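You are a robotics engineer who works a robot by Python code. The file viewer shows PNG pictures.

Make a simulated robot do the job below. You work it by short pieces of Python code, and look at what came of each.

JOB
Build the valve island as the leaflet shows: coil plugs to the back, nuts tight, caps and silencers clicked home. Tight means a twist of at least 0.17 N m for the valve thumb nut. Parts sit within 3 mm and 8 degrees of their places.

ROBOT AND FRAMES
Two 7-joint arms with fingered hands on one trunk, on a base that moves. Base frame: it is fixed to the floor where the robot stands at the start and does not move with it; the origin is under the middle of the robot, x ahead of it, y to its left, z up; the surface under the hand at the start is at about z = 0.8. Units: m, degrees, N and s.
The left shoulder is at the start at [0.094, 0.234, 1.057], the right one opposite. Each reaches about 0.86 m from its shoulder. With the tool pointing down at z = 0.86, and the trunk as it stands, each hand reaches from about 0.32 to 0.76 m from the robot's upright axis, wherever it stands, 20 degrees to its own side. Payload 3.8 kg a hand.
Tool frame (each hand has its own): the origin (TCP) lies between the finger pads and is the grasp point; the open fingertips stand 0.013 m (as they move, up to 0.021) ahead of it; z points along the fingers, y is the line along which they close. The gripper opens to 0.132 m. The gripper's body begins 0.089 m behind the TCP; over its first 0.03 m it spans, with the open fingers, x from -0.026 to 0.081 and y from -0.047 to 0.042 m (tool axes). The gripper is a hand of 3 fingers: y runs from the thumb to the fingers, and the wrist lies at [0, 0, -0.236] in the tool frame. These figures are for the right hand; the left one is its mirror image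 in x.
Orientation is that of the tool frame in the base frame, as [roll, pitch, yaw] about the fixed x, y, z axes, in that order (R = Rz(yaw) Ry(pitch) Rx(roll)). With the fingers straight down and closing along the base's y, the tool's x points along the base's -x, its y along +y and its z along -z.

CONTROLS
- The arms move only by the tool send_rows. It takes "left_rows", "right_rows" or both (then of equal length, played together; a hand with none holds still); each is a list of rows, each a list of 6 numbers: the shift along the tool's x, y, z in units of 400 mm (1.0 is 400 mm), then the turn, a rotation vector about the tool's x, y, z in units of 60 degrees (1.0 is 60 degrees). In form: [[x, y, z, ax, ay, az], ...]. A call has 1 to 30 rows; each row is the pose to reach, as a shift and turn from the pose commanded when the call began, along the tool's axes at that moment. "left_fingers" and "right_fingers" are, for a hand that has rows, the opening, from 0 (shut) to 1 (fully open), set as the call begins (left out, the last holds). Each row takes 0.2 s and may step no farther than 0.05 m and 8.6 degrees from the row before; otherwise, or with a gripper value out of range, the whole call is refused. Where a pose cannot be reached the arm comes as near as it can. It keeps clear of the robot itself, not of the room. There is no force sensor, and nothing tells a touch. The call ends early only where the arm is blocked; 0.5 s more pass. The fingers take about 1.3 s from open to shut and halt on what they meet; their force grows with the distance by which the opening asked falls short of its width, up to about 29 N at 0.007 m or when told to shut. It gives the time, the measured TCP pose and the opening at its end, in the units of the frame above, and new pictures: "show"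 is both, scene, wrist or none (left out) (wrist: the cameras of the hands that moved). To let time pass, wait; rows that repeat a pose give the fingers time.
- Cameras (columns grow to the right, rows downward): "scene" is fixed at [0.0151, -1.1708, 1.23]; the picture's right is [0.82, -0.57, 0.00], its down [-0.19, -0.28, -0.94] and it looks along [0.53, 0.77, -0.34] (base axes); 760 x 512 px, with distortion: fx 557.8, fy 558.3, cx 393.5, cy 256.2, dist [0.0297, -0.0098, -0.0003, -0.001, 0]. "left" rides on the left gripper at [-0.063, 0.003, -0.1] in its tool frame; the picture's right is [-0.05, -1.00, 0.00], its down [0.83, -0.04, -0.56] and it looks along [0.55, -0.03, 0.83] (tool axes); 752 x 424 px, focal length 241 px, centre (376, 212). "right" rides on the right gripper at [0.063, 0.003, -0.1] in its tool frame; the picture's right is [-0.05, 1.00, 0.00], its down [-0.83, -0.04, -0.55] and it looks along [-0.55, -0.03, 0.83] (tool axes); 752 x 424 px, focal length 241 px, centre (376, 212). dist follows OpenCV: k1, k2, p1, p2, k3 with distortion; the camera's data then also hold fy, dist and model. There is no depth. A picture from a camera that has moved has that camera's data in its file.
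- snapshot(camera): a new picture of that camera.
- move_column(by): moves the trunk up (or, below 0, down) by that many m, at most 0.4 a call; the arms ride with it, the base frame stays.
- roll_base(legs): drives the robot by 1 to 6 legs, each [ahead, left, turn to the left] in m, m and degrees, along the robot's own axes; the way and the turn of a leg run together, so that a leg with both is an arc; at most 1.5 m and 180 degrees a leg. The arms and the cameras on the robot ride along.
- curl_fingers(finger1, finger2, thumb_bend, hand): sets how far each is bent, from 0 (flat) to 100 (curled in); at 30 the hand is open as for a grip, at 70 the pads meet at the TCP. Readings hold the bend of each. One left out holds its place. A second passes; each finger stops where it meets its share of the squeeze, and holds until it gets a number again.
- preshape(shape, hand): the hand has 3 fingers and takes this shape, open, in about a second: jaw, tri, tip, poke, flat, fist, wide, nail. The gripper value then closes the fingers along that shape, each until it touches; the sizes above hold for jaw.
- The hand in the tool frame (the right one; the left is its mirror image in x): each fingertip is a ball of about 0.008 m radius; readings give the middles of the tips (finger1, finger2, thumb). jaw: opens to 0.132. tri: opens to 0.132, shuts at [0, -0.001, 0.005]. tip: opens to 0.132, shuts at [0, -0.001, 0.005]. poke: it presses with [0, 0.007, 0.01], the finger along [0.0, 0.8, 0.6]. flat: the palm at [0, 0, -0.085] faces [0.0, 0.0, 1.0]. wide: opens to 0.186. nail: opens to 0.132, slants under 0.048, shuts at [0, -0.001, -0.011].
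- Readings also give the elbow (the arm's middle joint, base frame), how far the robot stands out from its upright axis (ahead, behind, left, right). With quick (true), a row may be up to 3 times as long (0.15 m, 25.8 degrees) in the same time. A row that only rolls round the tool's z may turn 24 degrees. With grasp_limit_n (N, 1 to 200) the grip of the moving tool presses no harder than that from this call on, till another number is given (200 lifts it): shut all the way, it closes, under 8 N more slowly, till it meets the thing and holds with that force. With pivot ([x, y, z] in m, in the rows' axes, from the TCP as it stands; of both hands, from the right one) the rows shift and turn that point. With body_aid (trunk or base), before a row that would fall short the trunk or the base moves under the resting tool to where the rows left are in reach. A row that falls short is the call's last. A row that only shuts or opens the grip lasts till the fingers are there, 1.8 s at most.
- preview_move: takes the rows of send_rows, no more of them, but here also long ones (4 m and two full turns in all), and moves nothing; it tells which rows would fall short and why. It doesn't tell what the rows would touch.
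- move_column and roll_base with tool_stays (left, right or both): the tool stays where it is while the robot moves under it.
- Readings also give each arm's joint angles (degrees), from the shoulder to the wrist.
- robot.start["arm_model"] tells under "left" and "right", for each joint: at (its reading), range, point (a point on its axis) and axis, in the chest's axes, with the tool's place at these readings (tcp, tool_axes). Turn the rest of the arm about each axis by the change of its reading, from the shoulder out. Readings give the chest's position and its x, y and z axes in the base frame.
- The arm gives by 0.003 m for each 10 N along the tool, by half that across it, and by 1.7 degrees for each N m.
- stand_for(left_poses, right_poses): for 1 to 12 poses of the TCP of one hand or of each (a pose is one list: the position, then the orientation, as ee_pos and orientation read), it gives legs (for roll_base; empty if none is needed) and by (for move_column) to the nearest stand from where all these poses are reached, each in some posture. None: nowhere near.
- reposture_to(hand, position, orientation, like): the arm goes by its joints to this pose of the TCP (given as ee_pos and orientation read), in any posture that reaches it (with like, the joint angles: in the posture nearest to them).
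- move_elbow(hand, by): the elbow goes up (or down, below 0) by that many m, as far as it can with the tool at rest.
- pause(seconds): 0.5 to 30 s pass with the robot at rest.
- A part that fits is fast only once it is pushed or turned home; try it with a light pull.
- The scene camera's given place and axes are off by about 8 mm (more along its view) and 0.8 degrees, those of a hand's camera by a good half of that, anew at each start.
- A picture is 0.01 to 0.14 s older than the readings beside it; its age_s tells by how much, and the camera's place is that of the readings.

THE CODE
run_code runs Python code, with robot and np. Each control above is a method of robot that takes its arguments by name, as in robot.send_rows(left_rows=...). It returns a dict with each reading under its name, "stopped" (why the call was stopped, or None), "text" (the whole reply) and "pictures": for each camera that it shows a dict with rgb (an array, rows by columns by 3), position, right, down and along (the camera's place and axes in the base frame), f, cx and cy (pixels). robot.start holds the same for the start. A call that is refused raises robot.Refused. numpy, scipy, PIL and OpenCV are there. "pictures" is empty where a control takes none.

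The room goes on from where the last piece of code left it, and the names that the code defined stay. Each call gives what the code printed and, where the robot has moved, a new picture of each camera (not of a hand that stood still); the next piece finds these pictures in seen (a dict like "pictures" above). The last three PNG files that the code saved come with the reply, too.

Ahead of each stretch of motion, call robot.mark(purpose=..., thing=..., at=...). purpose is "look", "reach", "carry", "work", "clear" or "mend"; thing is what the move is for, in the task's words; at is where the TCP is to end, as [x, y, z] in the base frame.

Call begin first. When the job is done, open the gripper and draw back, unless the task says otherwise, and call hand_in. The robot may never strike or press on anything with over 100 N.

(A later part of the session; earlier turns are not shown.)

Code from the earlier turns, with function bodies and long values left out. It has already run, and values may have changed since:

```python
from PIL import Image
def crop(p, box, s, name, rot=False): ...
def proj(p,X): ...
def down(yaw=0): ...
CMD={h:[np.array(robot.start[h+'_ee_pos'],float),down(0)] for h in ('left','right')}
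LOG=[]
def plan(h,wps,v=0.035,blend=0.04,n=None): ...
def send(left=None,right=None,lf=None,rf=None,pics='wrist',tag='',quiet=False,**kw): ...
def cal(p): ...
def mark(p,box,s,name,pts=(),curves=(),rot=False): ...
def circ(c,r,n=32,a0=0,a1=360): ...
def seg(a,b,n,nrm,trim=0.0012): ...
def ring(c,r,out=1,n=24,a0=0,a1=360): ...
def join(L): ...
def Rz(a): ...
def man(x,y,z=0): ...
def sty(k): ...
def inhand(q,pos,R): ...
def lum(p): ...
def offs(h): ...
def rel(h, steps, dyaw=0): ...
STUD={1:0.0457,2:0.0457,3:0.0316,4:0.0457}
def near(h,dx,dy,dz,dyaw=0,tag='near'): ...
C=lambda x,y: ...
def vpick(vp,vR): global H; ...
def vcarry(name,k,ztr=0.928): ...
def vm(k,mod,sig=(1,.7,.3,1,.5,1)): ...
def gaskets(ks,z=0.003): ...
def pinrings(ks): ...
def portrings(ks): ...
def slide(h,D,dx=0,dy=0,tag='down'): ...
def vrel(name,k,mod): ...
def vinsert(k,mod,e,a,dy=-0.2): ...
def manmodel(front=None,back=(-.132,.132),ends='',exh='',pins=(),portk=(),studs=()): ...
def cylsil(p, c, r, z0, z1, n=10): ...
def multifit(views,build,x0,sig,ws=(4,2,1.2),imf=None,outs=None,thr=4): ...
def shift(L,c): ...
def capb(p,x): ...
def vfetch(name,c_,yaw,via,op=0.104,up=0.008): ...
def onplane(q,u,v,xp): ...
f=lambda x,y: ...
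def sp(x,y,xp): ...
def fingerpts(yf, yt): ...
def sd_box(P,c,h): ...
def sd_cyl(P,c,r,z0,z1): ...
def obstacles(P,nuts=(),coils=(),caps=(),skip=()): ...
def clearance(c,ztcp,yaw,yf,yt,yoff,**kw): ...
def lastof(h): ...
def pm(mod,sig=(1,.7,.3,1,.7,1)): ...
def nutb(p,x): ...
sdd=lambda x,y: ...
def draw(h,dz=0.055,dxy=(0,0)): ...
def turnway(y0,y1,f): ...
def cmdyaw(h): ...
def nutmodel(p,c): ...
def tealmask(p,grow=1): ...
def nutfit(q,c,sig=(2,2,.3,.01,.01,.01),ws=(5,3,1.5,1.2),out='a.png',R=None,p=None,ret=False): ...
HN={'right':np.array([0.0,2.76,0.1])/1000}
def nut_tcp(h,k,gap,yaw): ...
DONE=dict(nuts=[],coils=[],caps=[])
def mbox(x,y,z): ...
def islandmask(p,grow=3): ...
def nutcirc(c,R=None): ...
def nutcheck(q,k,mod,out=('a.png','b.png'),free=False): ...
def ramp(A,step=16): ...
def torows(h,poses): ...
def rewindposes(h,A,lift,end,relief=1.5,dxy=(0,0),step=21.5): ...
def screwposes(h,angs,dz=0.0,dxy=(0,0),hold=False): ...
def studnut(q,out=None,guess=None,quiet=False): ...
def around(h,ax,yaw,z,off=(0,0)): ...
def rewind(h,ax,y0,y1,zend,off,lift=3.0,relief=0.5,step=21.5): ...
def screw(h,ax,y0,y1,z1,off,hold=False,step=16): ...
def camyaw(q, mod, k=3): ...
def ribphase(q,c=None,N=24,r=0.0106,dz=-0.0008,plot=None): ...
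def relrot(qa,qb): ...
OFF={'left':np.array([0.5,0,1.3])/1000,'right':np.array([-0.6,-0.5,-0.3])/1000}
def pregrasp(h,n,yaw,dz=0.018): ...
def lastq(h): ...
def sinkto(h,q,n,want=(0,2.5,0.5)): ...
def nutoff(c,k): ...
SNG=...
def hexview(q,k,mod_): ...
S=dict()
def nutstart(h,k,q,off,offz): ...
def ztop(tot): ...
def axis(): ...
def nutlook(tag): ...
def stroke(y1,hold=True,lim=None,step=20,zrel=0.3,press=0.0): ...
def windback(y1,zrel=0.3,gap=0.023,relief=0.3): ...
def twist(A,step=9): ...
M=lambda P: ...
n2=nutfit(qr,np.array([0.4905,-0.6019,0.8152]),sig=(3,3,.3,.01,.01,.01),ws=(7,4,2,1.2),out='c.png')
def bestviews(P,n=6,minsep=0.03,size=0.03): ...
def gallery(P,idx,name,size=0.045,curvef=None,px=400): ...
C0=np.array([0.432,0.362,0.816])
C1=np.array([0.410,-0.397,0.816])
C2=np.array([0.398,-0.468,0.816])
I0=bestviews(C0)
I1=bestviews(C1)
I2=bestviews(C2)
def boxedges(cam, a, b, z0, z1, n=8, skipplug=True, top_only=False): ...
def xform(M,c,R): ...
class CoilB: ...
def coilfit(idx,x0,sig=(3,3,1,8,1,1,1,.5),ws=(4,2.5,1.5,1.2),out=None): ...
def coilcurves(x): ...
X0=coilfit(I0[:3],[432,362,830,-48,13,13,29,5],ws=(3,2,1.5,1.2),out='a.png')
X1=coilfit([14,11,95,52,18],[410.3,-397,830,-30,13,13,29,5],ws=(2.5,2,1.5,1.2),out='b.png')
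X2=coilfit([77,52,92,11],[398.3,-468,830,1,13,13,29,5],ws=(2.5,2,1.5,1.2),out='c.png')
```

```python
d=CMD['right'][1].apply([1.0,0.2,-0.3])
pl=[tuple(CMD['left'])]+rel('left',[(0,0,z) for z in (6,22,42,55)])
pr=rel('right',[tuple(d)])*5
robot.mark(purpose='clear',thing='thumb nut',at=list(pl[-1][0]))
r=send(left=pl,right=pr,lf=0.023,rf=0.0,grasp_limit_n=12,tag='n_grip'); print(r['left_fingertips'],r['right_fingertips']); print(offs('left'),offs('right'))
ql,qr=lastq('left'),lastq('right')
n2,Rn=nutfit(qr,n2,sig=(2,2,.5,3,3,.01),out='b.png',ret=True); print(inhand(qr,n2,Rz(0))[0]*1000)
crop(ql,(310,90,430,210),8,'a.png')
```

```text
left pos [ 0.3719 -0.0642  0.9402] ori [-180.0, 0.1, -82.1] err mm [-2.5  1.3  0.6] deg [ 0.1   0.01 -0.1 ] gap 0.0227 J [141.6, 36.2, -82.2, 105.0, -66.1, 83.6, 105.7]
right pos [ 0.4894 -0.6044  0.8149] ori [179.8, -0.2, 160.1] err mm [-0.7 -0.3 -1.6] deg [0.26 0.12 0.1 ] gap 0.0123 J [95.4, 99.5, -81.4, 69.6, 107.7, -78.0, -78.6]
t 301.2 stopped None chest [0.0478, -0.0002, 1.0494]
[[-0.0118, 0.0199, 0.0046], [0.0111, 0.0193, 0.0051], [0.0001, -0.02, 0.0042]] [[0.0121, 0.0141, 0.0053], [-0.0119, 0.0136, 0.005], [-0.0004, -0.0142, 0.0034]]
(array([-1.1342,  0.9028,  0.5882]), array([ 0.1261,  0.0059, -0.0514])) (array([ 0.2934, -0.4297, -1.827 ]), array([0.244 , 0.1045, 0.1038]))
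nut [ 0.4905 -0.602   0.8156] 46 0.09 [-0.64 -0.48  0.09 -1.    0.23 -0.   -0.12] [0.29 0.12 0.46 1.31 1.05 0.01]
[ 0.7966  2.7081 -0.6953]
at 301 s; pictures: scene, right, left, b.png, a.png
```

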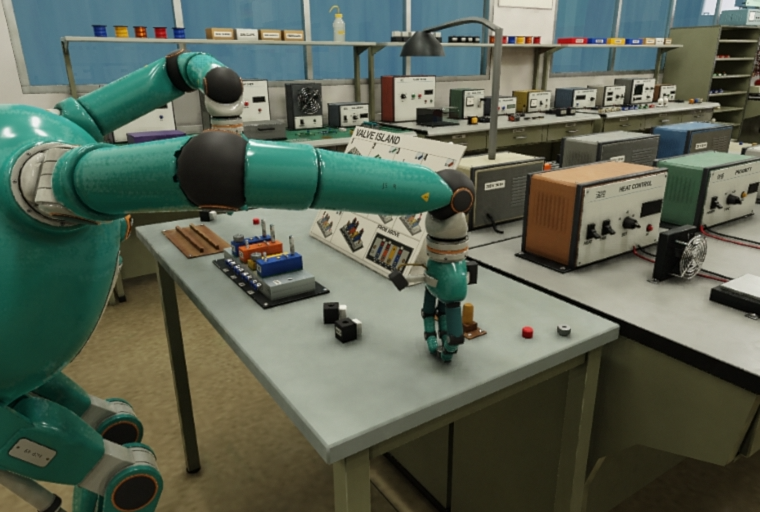

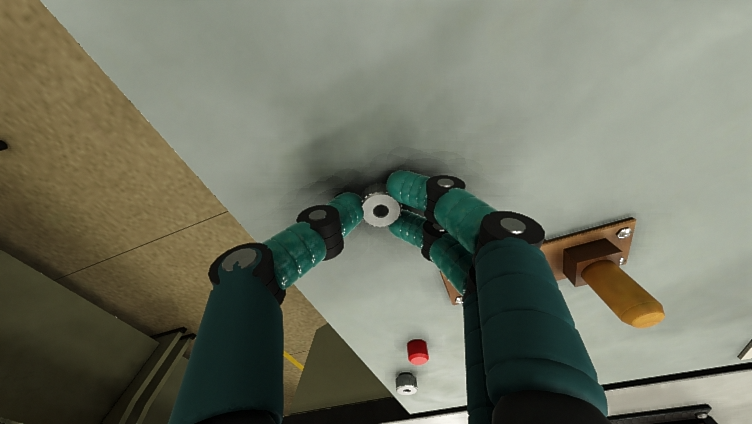

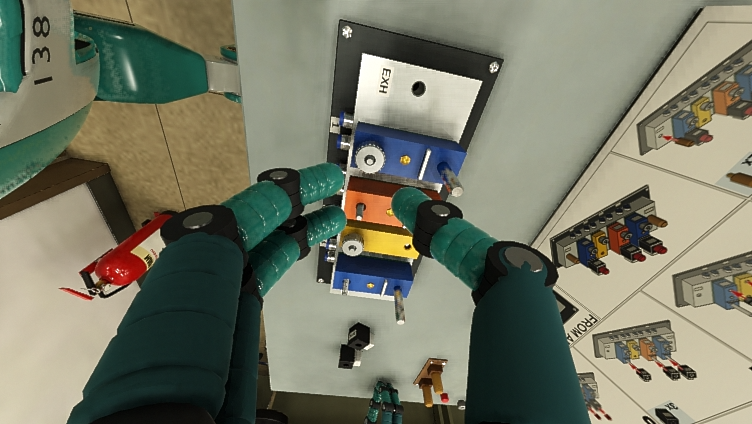

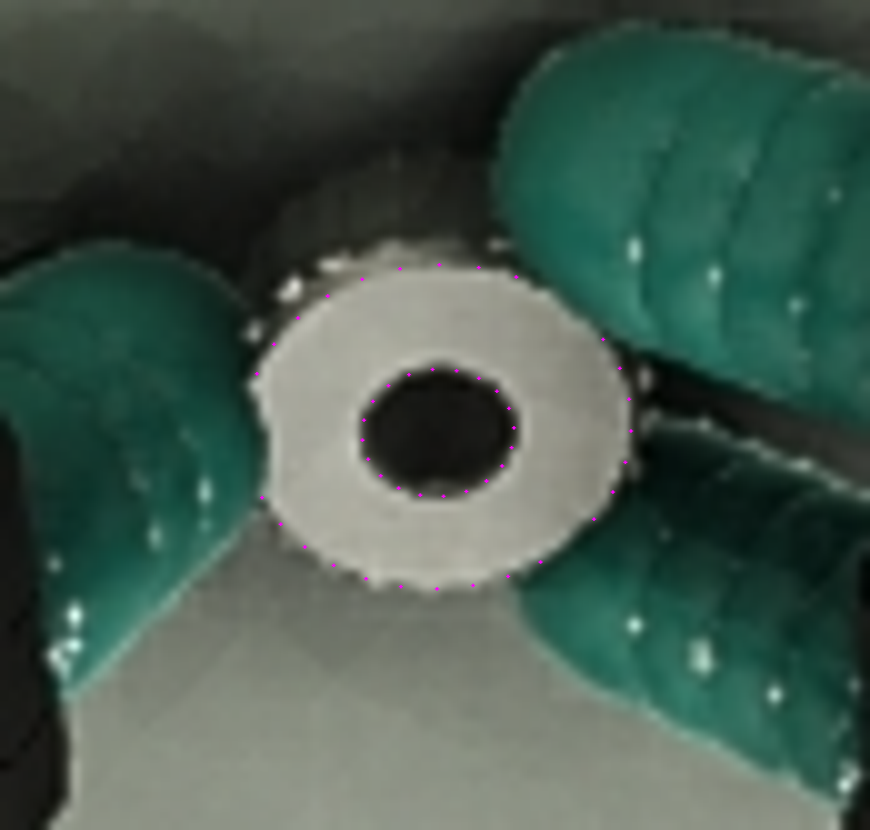

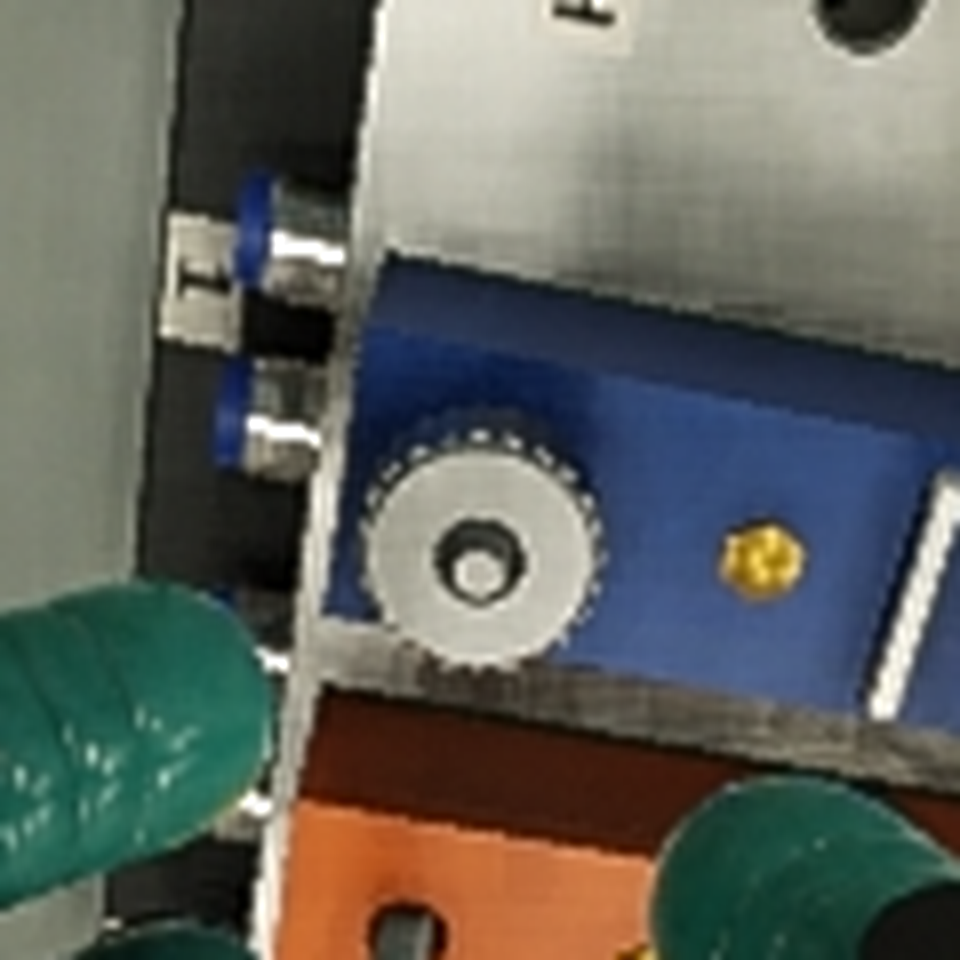

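```python
HN['right']=np.array([0.55,2.7,-0.3])/1000
HC=np.array([0,6.3,-5.5])/1000    # coil's top centre in the tool frame when gripped
def coilpre(h,X,dz=0.03):
    R=down(X[3]+90); return np.array(X[:3])/1000-R.apply(HC+[0,0,dz])-OFF[h],R
tl=coilpre('left',X0)
tp,tR=nut_tcp('right',4,0.023,138); tp=tp-np.array([-1.0,-0.3,-0.8])/1000; p0=CMD['right'][0]
pr=plan('right',[(p0+[-0.002,0.006,0.055],down(-16)),(np.array([0.43,-0.42,0.92]),down(60)),(tp+[0.003,-0.03,0.03],down(128)),(tp,tR)],v=0.041,blend=0.035)
pl=plan('left',[(np.array([0.385,0.03,0.945]),down(86)),(tl[0]+[-0.004,-0.03,0.05],down(46)),tl],n=len(pr))
for (p_,R_),(p2,R2) in zip(pr,pl): print(np.round(p_,3),round((R_*down(0).inv()).as_euler('xyz',degrees=True)[2]),np.round(p2,3),round((R2*down(0).inv()).as_euler('xyz',degrees=True)[2]))
pv=robot.preview_move(right_rows=torows('right',pr),left_rows=torows('left',pl)); print(pv['text'])
if 'every row is in reach' in pv['text']:
    robot.mark(purpose='carry',thing='thumb nut',at=list(tp))
    r=send(left=pl,right=pr,lf=0.060,tag='n_above'); print(offs('right'))
    modR=manmodel(front=[(-.132,.132)],back=(-.132,.132),ends='R',exh='R',studs=(4,2))
    q=lastq('right'); pc,c=nutcheck(q,4,modR)
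    cur=[proj(pc,man(-.028,sty(k),STUD[k]-dz)+circ((0,0,0),rr,17,0,382)[0]) for k in (4,) for rr,dz in((.002,0),(.003,.001))]
    mark(pc,(310,130,450,250),7,'c.png',curves=cur)
```

```text
[ 0.49  -0.602  0.832] -19 [ 0.375 -0.057  0.94 ] 97
[ 0.487 -0.596  0.864] -15 [ 0.377 -0.04   0.941] 95
[ 0.482 -0.578  0.877] -8 [ 0.379 -0.019  0.942] 92
[ 0.476 -0.56   0.882] 0 [0.382 0.001 0.943] 90
[ 0.47  -0.542  0.887] 8 [0.384 0.022 0.944] 87
[ 0.464 -0.525  0.892] 15 [0.387 0.043 0.943] 84
[ 0.458 -0.507  0.896] 23 [0.39  0.064 0.94 ] 81
[ 0.452 -0.489  0.901] 31 [0.394 0.085 0.937] 79
[ 0.447 -0.471  0.906] 38 [0.397 0.105 0.935] 76
[ 0.441 -0.453  0.911] 46 [0.4   0.126 0.932] 73
[ 0.435 -0.435  0.916] 54 [0.403 0.146 0.929] 70
[ 0.429 -0.416  0.92 ] 61 [0.407 0.167 0.926] 68
[ 0.423 -0.396  0.924] 69 [0.41  0.188 0.923] 65
[ 0.417 -0.375  0.927] 77 [0.413 0.208 0.92 ] 62
[ 0.411 -0.355  0.93 ] 84 [0.416 0.229 0.917] 59
[ 0.405 -0.334  0.933] 92 [0.42  0.249 0.914] 56
[ 0.399 -0.313  0.936] 100 [0.423 0.27  0.912] 54
[ 0.393 -0.293  0.939] 107 [0.426 0.291 0.909] 51
[ 0.387 -0.272  0.942] 115 [0.429 0.311 0.904] 48
[ 0.381 -0.252  0.945] 123 [0.432 0.329 0.893] 46
[ 0.377 -0.235  0.942] 129 [0.434 0.342 0.879] 44
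[ 0.375 -0.223  0.933] 133 [0.435 0.349 0.868] 43
[ 0.375 -0.215  0.925] 135 [0.435 0.353 0.861] 43
[ 0.374 -0.211  0.921] 137 [0.436 0.356 0.857] 42
[ 0.374 -0.209  0.918] 138 [0.436 0.357 0.855] 42
[ 0.374 -0.207  0.917] 138 [0.436 0.358 0.854] 42
every row is in reach
left fingertips at the last pose, as now bent (base frame): [[0.432, 0.38, 0.85], [0.415, 0.364, 0.85], [0.45, 0.343, 0.851]]
right fingertips at the last pose, as now bent (base frame): [[0.373, -0.226, 0.912], [0.355, -0.21, 0.912], [0.383, -0.197, 0.913]]
left pos [0.4367 0.3569 0.8546] ori [-179.8, 0.1, -137.6] err mm [ 0.7 -0.6  1.1] deg [-0.08 -0.21  0.33] gap 0.0593 J [113.2, 102.2, -84.0, 119.1, -78.5, 81.0, -6.2]
right pos [ 0.3734 -0.2087  0.9149] ori [179.8, 0.0, -42.4] err mm [-0.4 -1.3 -2.4] deg [-0.15  0.13 -0.4 ] gap 0.0123 J [113.2, 85.1, -61.6, 133.9, 109.4, -93.7, -150.6]
t 306.8 stopped None chest [0.0456, -0.001, 1.0487]
(array([-1.1751, -1.2121, -1.7287]), array([-0.117 ,  0.132 , -0.3807]))
man 72 0.09 [ 0.58 -0.93  1.01 -0.01  0.   -0.   -0.09] [0.09 0.07 0.41]
from grip: off [-0.637   0.2012 21.0771]
nut [ 0.3713 -0.2101  0.9149] 34 0.29 [ 0.53 -0.24 -0.    0.    0.    0.    0.31] [0.14 0.13 0.2  0.01 0.01 0.01]
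fit: off [-0.1005 -0.0305 21.0731]
at 307 s; pictures: scene, right, left, b.png, a.png, c.png
```

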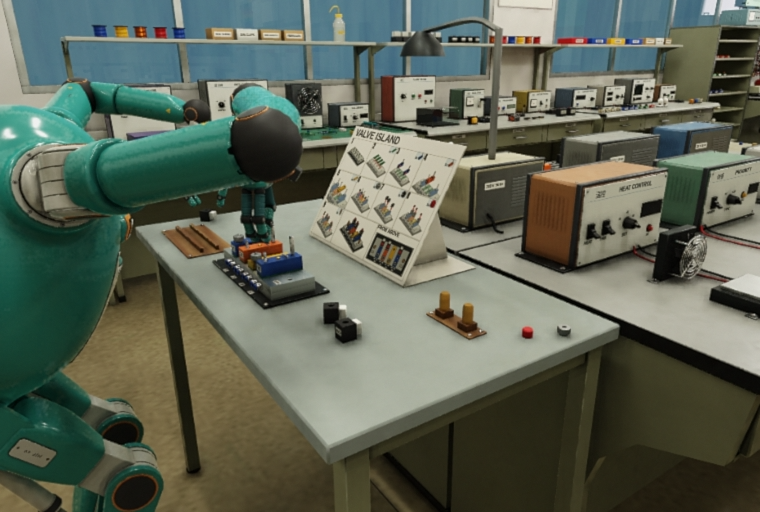

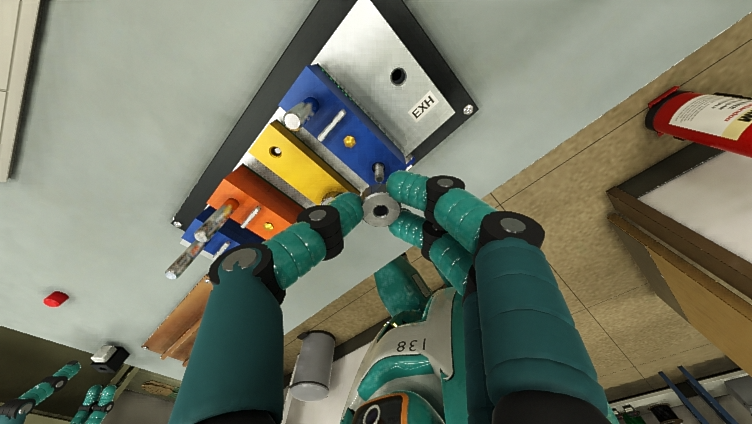

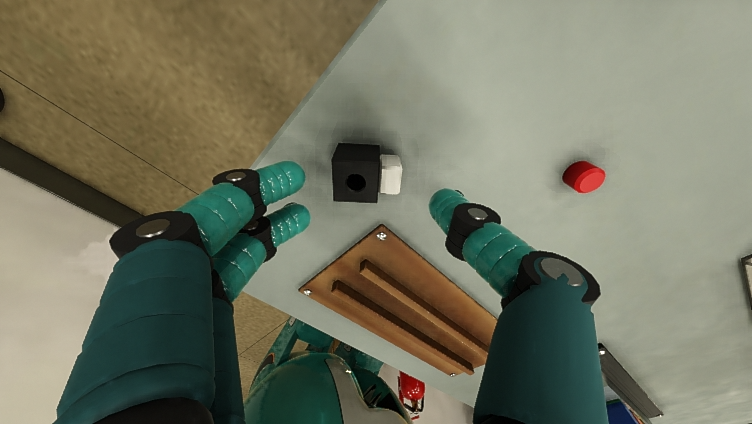

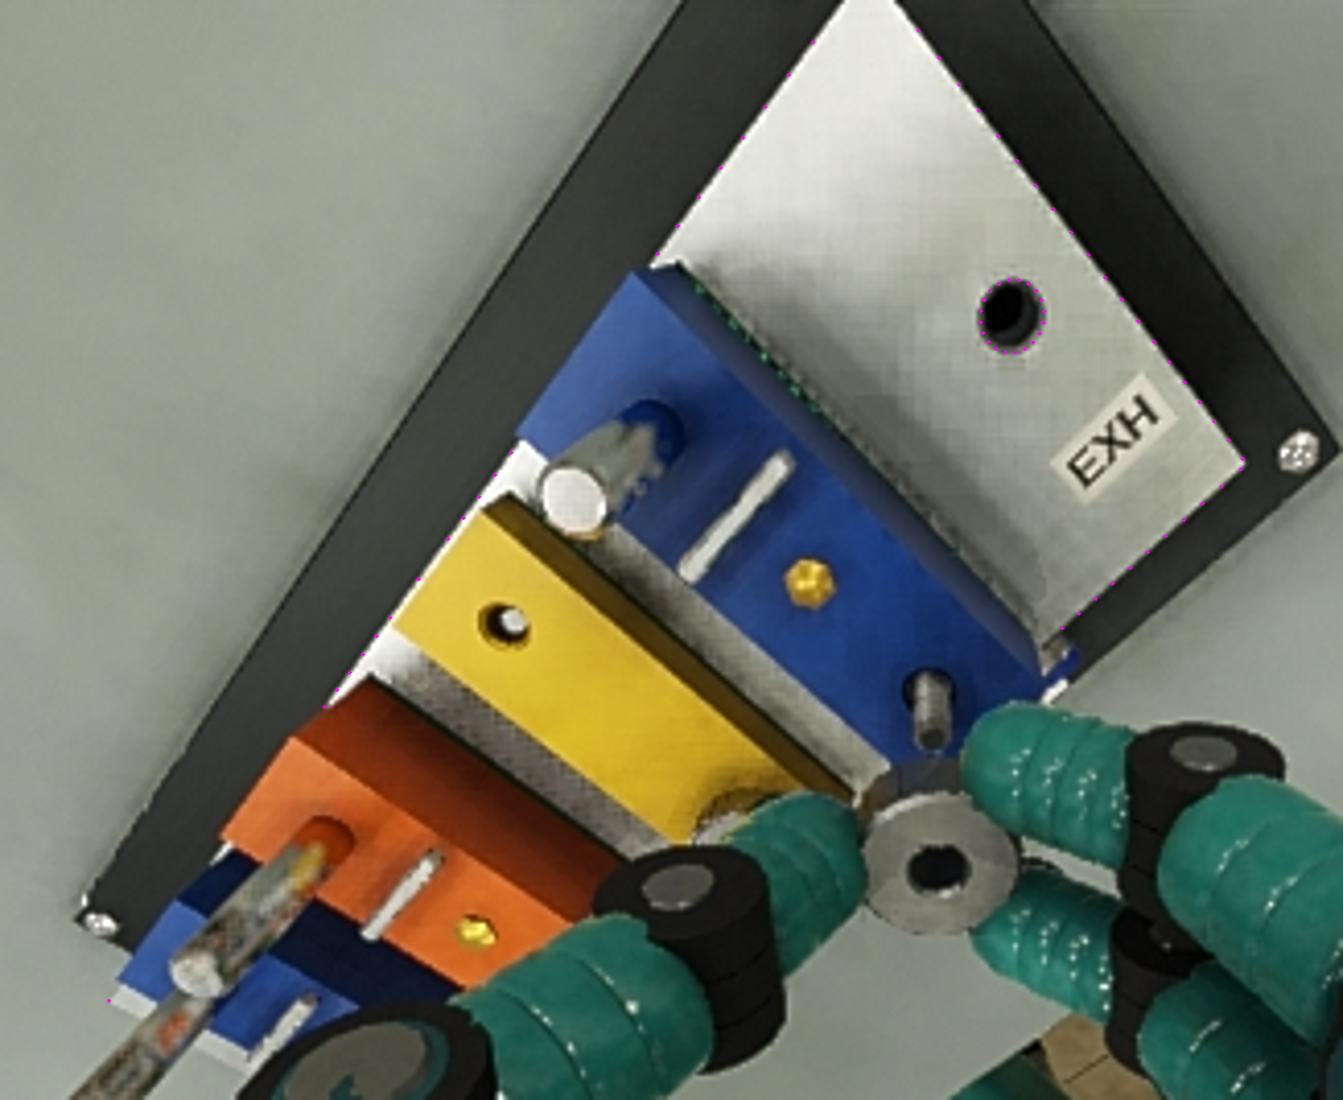

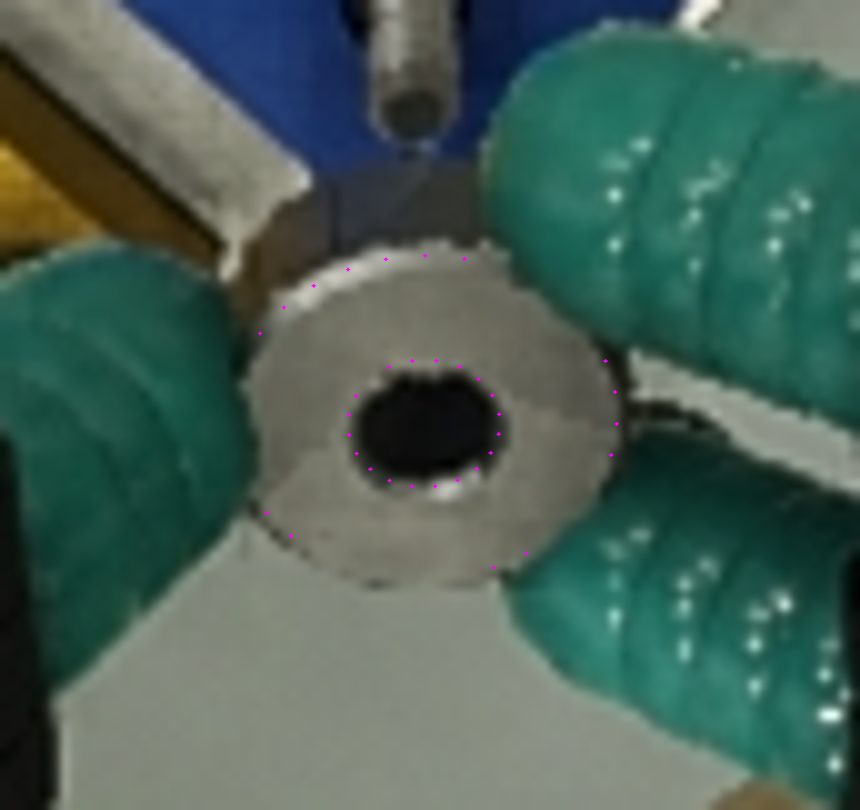

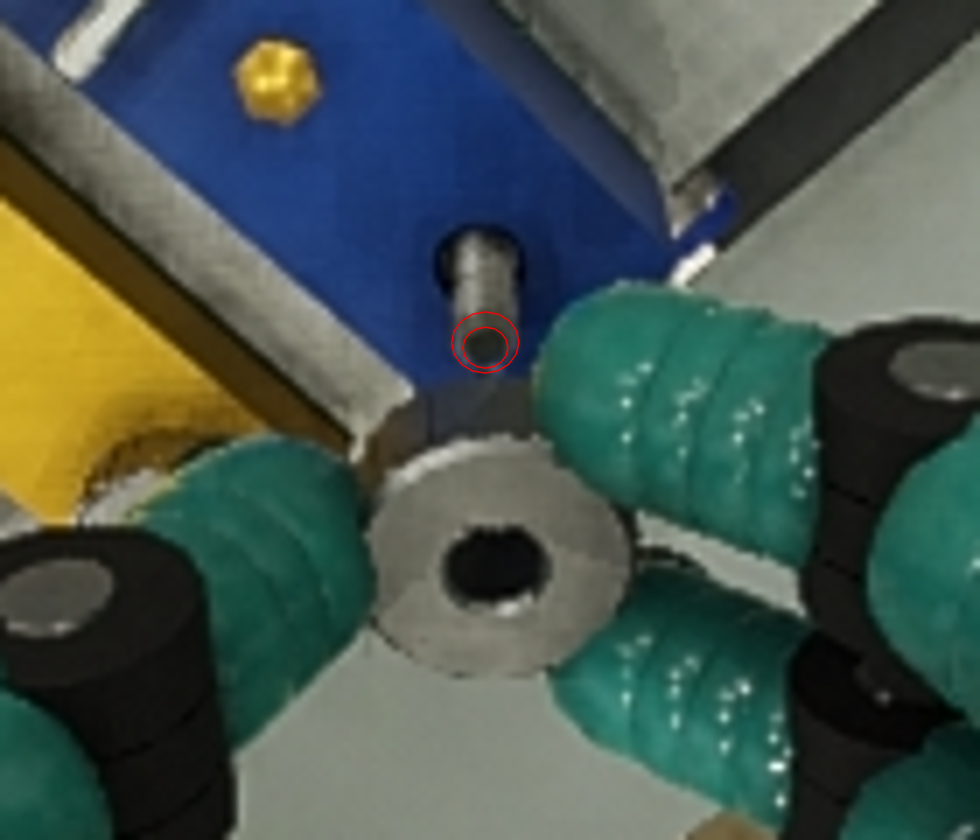

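```python
def nutcheck2(q,k,mod):
    h=q['cam']; pc,c=nutcheck(q,k,mod,out=(None,None)); p=cal(q); tp,tR=q['tool']; c0=tp+tR.apply(HN[h])
    c0=pc['position']+np.array([pc['right'],pc['down'],pc['along']]).T@(np.array([p['right'],p['down'],p['along']])@(c0-p['position']))
    return nutoff((c+2*c0)/3,k)
def puton(h,k,mod,o,down1):
    robot.mark(purpose='carry',thing='thumb nut',at=list(CMD[h][0]+[0,0,-(o[2]+13.3)/1000]))
    near(h,-0.7*o[0],-0.7*o[1],down1,tag='n_near'); o=nutcheck2(LOG[-1],k,mod)
    if np.hypot(o[0],o[1])>=0.95:
        dz=max(min(o[2]-1.3,1.5),0); send(**{h:rel(h,[(-.4*o[0],-.4*o[1],-dz/2),(-.65*o[0],-.65*o[1],-dz)])},tag='n_near',quiet=True); print(offs(h)); o=nutcheck2(LOG[-1],k,mod)
    if np.hypot(o[0],o[1])<1.05:
        slide(h,o[2]+13.0+1.3,-0.5*o[0],-0.5*o[1],tag='n_on'); o=nutcheck2(LOG[-1],k,mod); SNG[0]=-0.7; studnut(LOG[-1]); return True
    return False
ok=puton('right',4,modR,np.array([-0.45,0.1,21.1]),18.8); print(ok)
crop(LOG[-1],(340,160,420,240),12,'c.png')
```

```text
right pos [ 0.375  -0.205   0.8973] ori [179.7, 0.0, -41.8] err mm [ 0.9  2.5 -1.2] deg [-0.22  0.2   0.2 ] gap 0.0123 J [110.9, 84.4, -63.5, 134.8, 106.1, -91.4, -150.7]
t 308.1 stopped None chest [0.0464, -0.0001, 1.0505]
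(array([ 0.4319,  2.093 , -1.2578]), array([-0.1464,  0.1819,  0.1854]))
man 73 0.11 [ 1.28 -0.06  0.46 -0.    0.01 -0.01 -0.  ] [0.08 0.06 0.37]
from grip: off [0.1623 1.8737 3.5411]
nut [ 0.372  -0.2083  0.8973] 34 0.32 [ 0.44 -0.12 -0.02 -0.    0.    0.    0.23] [0.14 0.12 0.2  0.01 0.01 0.01]
fit: off [0.6029 1.7567 3.5165]
(array([-0.0859,  0.6846, -2.0421]), array([-0.1056,  0.1402,  0.1792]))
man 72 0.08 [ 1.15  0.15  0.69 -0.    0.   -0.01 -0.09] [0.08 0.06 0.37]
from grip: off [-0.0524 -0.3748  1.2085]
nut [ 0.3718 -0.2106  0.895 ] 32 0.35 [ 0.48 -0.14 -0.01 -0.    0.    0.    0.27] [0.14 0.12 0.2  0.01 0.01 0.01]
fit: off [ 0.4254 -0.5145  1.1963]
right pos [ 0.3745 -0.2081  0.881 ] ori [179.8, 0.0, -41.8] err mm [ 0.6  0.4 -0.5] deg [-0.15  0.13  0.2 ] gap 0.0123 J [108.5, 84.8, -64.3, 135.8, 103.4, -89.6, -150.8]
t 310.2 stopped None chest [0.0464, 0.0002, 1.0505]
(array([ 0.3106,  0.2806, -0.6393]), array([-0.0617,  0.0853,  0.1396]))
man 71 0.09 [ 1.54 -0.17  1.28  0.    0.   -0.06 -0.28] [0.08 0.05 0.31]
from grip: off [ -0.4807  -0.6329 -13.6374]
nut [ 0.3716 -0.2101  0.8802] 37 0.41 [ 0.73  0.62  0.05 -0.    0.    0.    0.25] [0.15 0.13 0.21 0.01 0.01 0.01]
fit: off [  0.2445  -0.0064 -13.5898]
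n_on nut [ 0.3731 -0.2102  0.8815] in hand [ 0.63  1.75 -0.35] 39 0.4 stud above nut -0.23 16 0.2
True
at 310 s; pictures: scene, right, c.png
```

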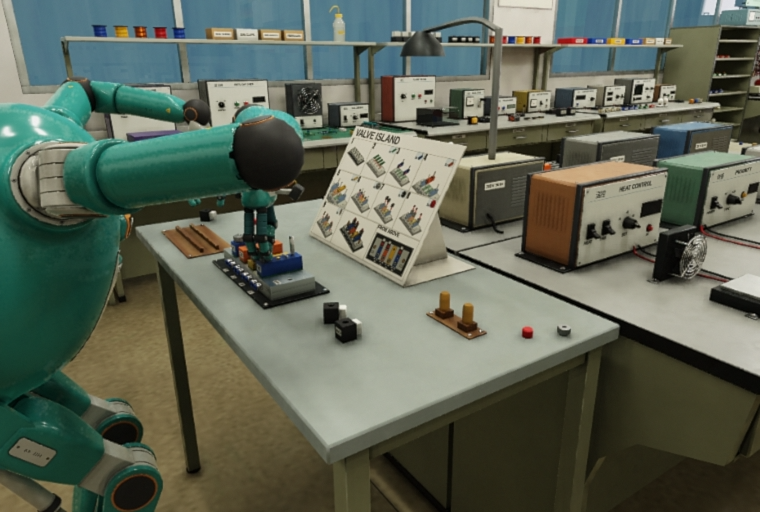

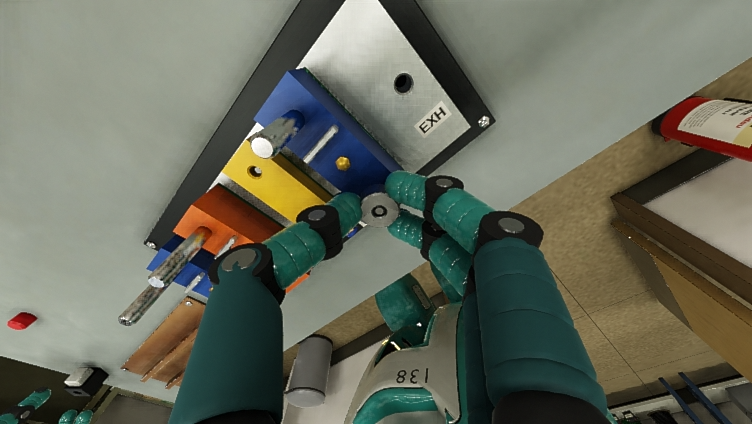

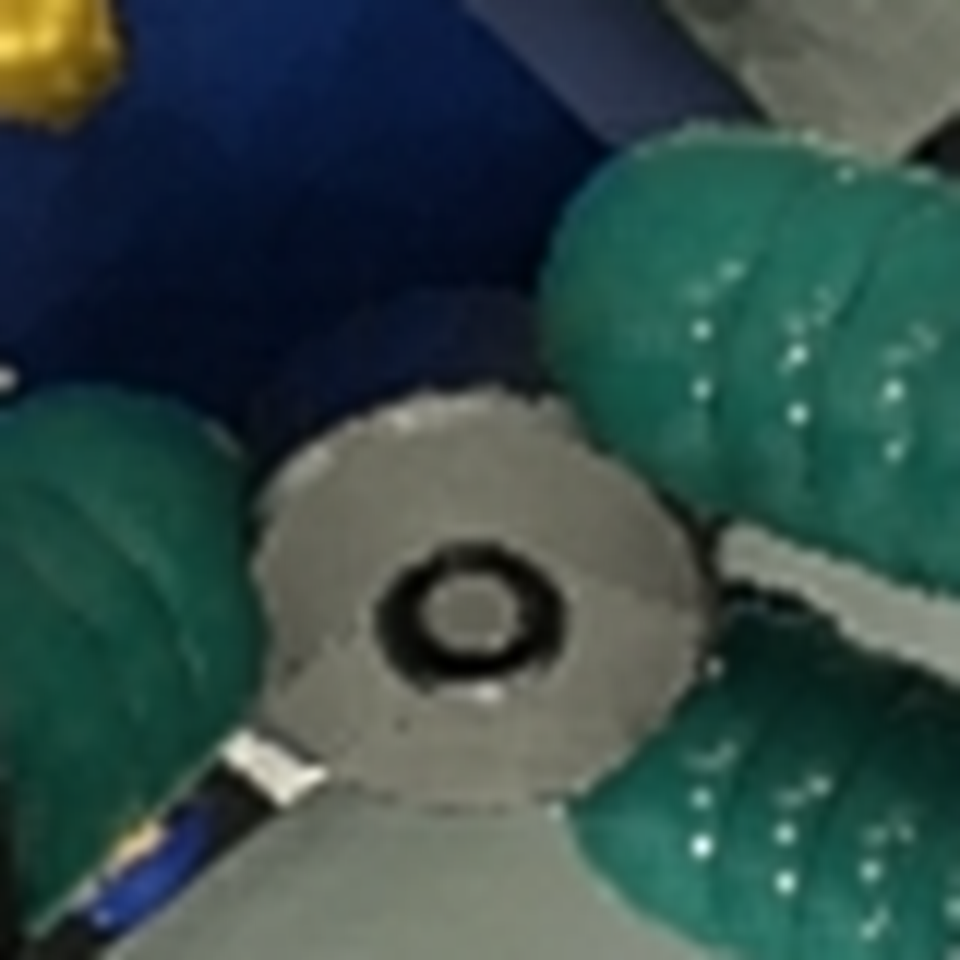

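```python
HN['right']=np.array([0.4,2.2,-0.3])/1000
nutstart('right',4,LOG[-1],(-0.2,-0.1),-1.0); S['zb']=0.0003
stroke(-177,hold=False)
windback(154,relief=1.0); stroke(-178,lim=12)
windback(154); stroke(-178)
windback(154); stroke(-178)
crop(LOG[-1],(340,160,420,240),8,'a.png')
```

```text
screw nut [ 0.3723 -0.21    0.8801] in hand [ 0.25  1.89 -0.26] 33 0.25 stud above nut 0.4 16 0.12
   tot 315 offs [-0.4  0.  -0.7] [ 0.18  0.06 -0.24] tips [ 13.6  13.  -15.1] J7 163.3 t 313.9
rewind nut [ 0.3725 -0.2108  0.881 ] in hand [0.11 2.18 0.34] 41 0.18 stud above nut 0.32 16 0.07
   tot 315 offs [-0.  -1.  -0.2] [ 0.18  0.08 -0.06] tips [ 19.   18.8 -20.5] J7 -166.7 t 318.2
screw nut [ 0.3732 -0.2098  0.88  ] in hand [0.55 2.23 0.32] 33 0.29 stud above nut 1.16 16 0.12
   tot 647 offs [ 0.2  0.6 -0.9] [0.17 0.01 0.06] tips [ 13.6  15.5 -15.4] J7 164.0 t 323.7
rewind nut [ 0.3726 -0.2107  0.8804] in hand [0.61 2.25 0.36] 43 0.15 stud above nut 1.27 16 0.16
   tot 647 offs [-0.5 -0.4 -0.3] [-0.01 -0.02  0.04] tips [ 20.2  19.5 -21.1] J7 -166.4 t 329.6
screw nut [ 0.3727 -0.2099  0.879 ] in hand [0.04 2.26 0.25] 30 0.21 stud above nut 1.95 16 0.06
   tot 979 offs [ 0.1  0.2 -0.6] [ 0.22 -0.04 -0.37] tips [ 13.   14.4 -14.9] J7 164.5 t 334.1
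rewind nut [ 0.3733 -0.2103  0.8795] in hand [0.09 2.2  0.29] 39 0.09 stud above nut 1.84 15 0.1
   tot 979 offs [ 0.3  0.1 -0.6] [ 0.21  0.09 -0.21] tips [ 18.9  20.1 -20.1] J7 -166.4 t 339.2
screw nut [ 0.3722 -0.2103  0.879 ] in hand [0.14 2.39 0.26] 27 0.18 stud above nut 2.66 15 0.16
   tot 1311 offs [-0.6 -0.   0.2] [ 0.21 -0.29 -0.33] tips [ 13.   14.2 -14.5] J7 164.9 t 344.1
at 344 s; pictures: scene, right, a.png
```

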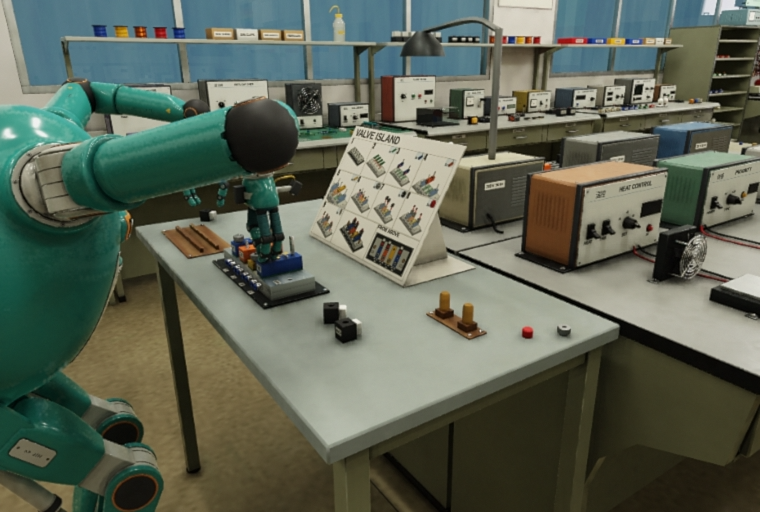

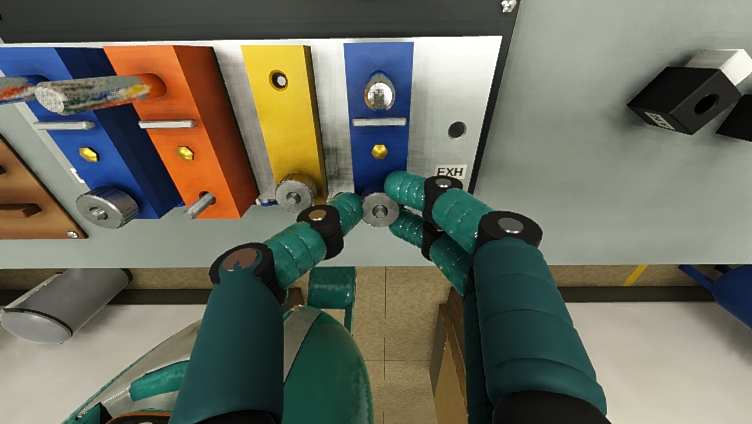

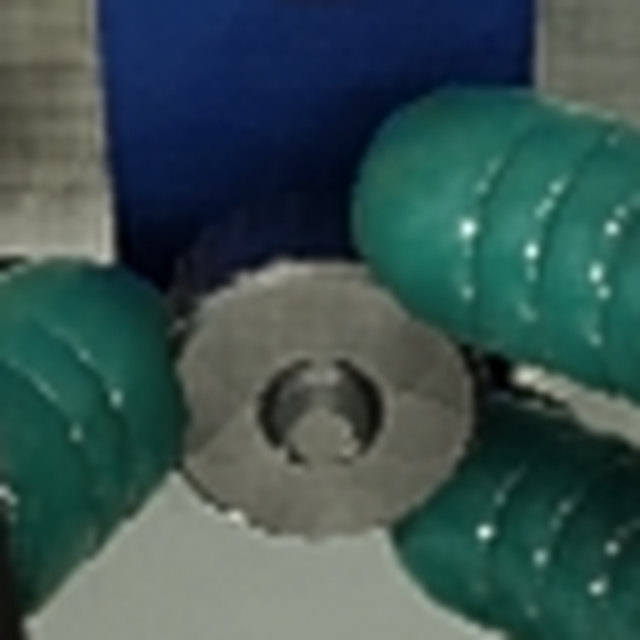

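```python
S['offz']=-0.6
windback(154); stroke(-72,lim=29,step=16,zrel=0.3); qa=LOG[-1]; print(ribphase(qa)); crop(qa,(340,160,420,240),10,'a.png')
twist(22.5); qb=LOG[-1]; crop(qb,(340,160,420,240),10,'b.png')
```

```text
rewind nut [ 0.3724 -0.21    0.8779] in hand [-0.9   2.48  0.15] 35 0.22 stud above nut 2.69 16 0.11
   tot 1311 offs [ 0.2  0.4 -0.9] [-0.15  0.27  0.05] tips [ 19.2  19.2 -20.8] J7 -166.4 t 349.2
screw nut [ 0.3722 -0.2096  0.8766] in hand [-1.95  2.62  0.2 ] 34 0.19 stud above nut 3.04 12 0.06
   tot 1537 offs [-1.2  2.  -1.4] [ 0.03 -0.05  0.2 ] tips [  9.3  15.2 -13.3] J7 58.8 t 353.3
(0.49, np.float64(15.6), 154)
twist nut [ 0.372  -0.2091  0.8781] in hand [-3.05  3.25  0.26] 25 0.13 stud above nut 3.26 16 0.18
   tot 1560 offs [-1.2  3.7  0.1] [ 0.28 -0.1   0.28] tips [  4.   15.6 -11.9] J7 81.5 t 354.4
(11.65, np.float64(2.7), 112)
at 355 s; pictures: scene, right, a.png, b.png
```

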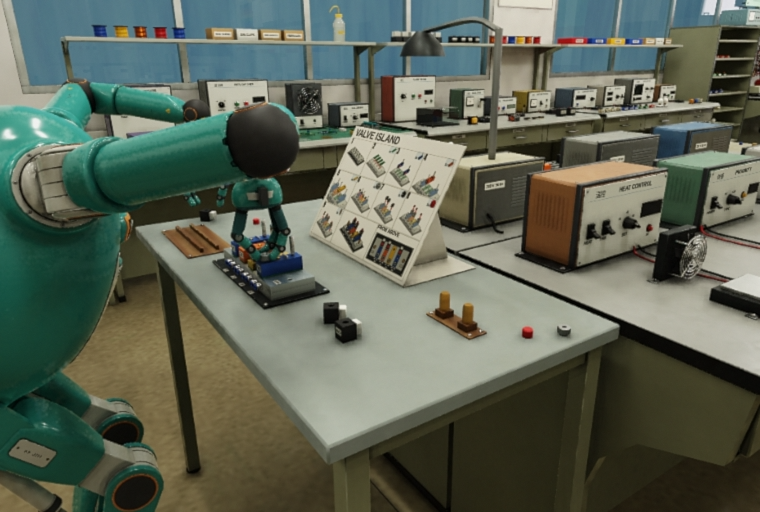

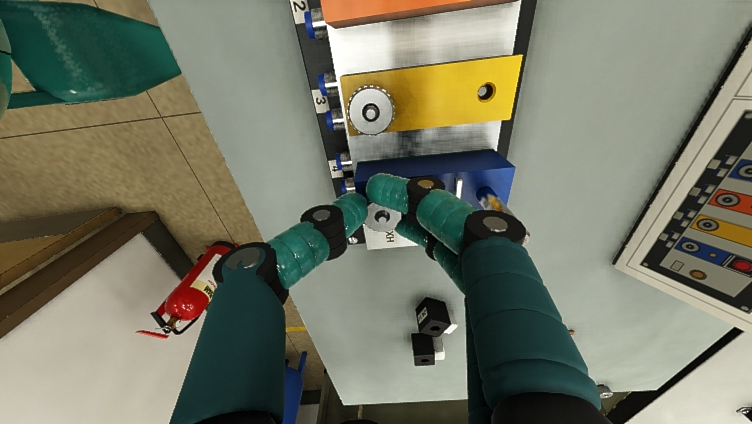

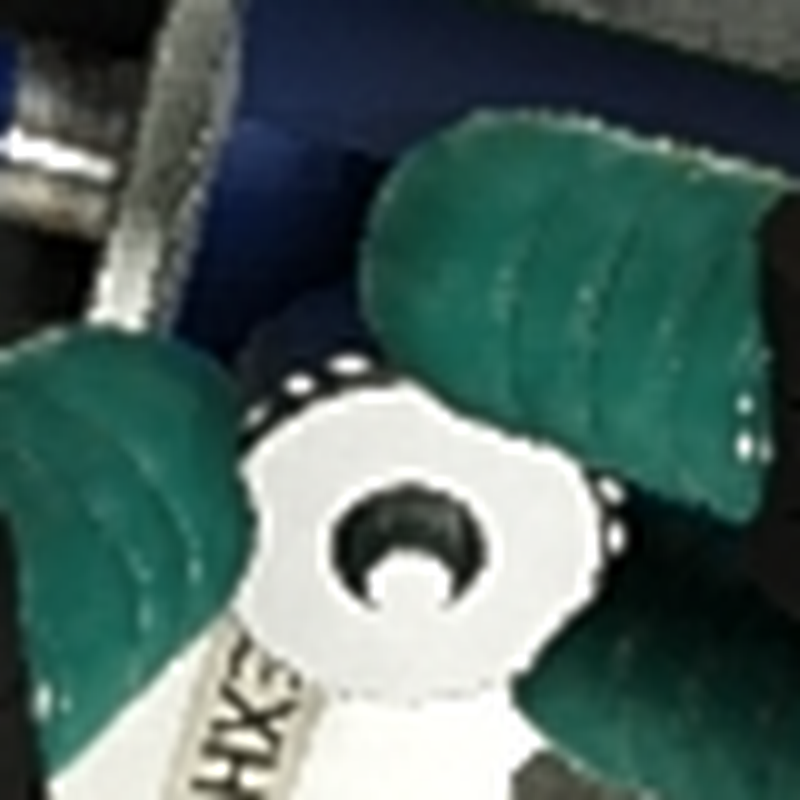

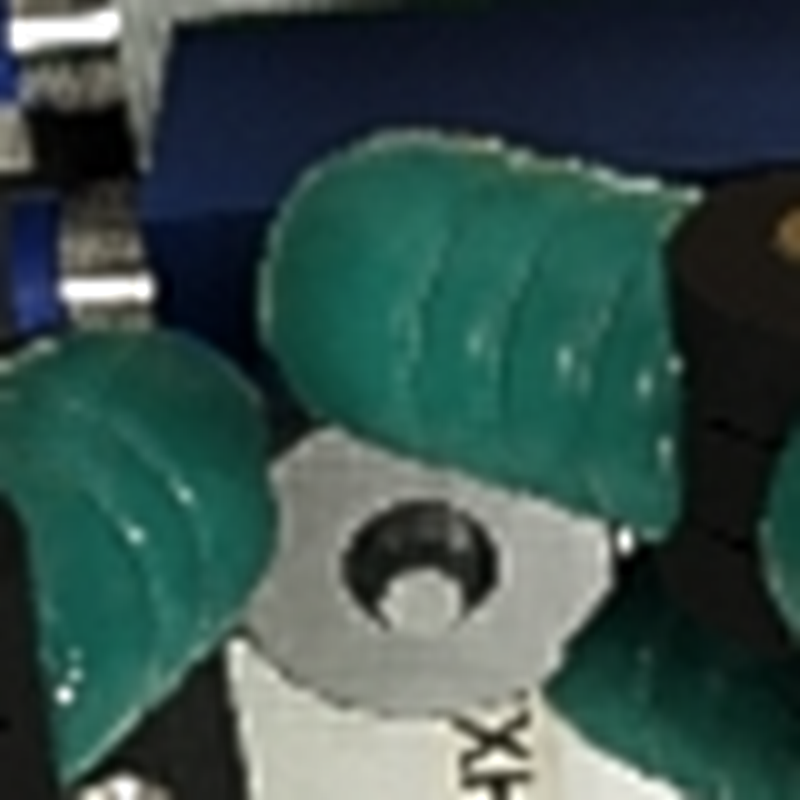

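```python
DONE['nuts'].append(4)
def P6(p,yaw): return [float(a) for a in p]+[float(a) for a in down(yaw).as_euler('xyz',degrees=True)]
N3=np.array([0.699,-0.657,0.815]); CAP1=np.array([0.645,-0.628,0.815])
I=bestviews(N3); gallery(N3,I,'a.png',size=0.03)
r=robot.stand_for(right_poses=[P6(N3,0)]); print(r['text'])
r=robot.stand_for(right_poses=[P6(CAP1,0)]); print(r['text'])
r=robot.stand_for(right_poses=[P6([0.575,-0.5605,0.84],0),P6([0.575,-0.5605,0.9],0)]); print(r['text'])
rp=[P6(N3,0),P6(N3+[0,0,0.06],0),P6(CAP1,0),P6(man(-.028,sty(2),0.045),0),P6(man(-.028,sty(2),0.1),0),P6(man(0,-.118,0.04),0),P6(man(0,.118,0.04),0),P6(man(.028,sty(4),0.06),90),P6(man(.028,sty(2),0.06),90)]
lp=[P6([0.436,0.358,0.825],42),P6([0.5308,0.252,0.815],90),P6([0.6894,0.142,0.815],120),P6(man(.028,sty(1),0.06),90),P6(man(.028,sty(2),0.06),90)]
r=robot.stand_for(right_poses=rp,left_poses=lp); print(r['text'])
r=robot.stand_for(right_poses=rp[:5]); print(r['text'])
print(robot.start['text'])
```

```text
126 right relax [ 0.43  -0.579  0.916]
68 right pl_pre [ 0.299 -0.562  0.928]
150 right twist [ 0.377 -0.14   0.98 ]
103 right open [ 0.396 -0.099  0.965]
95 right screw [ 0.307 -0.155  0.964]
71 right pl_over [ 0.405 -0.097  0.994]
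legs: [[0.225, -0.225, 0.0]]
by: 0.1
legs: [[0.075, -0.225, 0.0]]
by: 0.0
legs: [[0.075, -0.075, 0.0]]
by: 0.0
legs: [[0.15, -0.225, 0.0]]
by: 0.1
legs: [[0.225, -0.3, 0.0]]
by: 0.1
time_s: 0.0
left_ee_pos: [0.5201, 0.2475, 1.0362]
left_orientation: [180.0, 0.0, 180.0]
left_finger_gap: 0.1318
left_shape: jaw
left_bend: [30.0, 30.0, 30.0]
left_fingertips: [[-0.0114, 0.0739, 0.0051], [0.012, 0.0744, 0.0054], [0.0, -0.0745, 0.0042]]
left_joint angles: [121.1, 72.2, -56.0, 90.6, -75.6, 115.2, -38.7]
left_elbow: [0.3295, 0.4371, 1.137]
right_ee_pos: [0.3306, -0.1698, 1.1268]
right_orientation: [180.0, 0.0, 179.9]
right_finger_gap: 0.1317
right_shape: jaw
right_bend: [30.0, 30.0, 30.0]
right_fingertips: [[0.0119, 0.0742, 0.0054], [-0.0117, 0.0738, 0.0055], [-0.0002, -0.0751, 0.0041]]
right_joint angles: [142.4, 74.3, -54.8, 114.1, 135.5, -115.2, -2.6]
right_elbow: [0.2992, -0.4307, 1.2198]
trunk travel left (down, up): [-0.35, 0.132]
robot x, y, heading: [-0.0012, 0.0031, -0.1]
stands out: [0.607, 0.28, 0.511, 0.501]
chest position: [0.0466, -0.0009, 1.0489]
chest axes: [[0.874, 0.0, -0.4859], [0.0, 1.0, 0.0], [0.4859, 0.0, 0.874]]
at 355 s; pictures: scene, a.png
```

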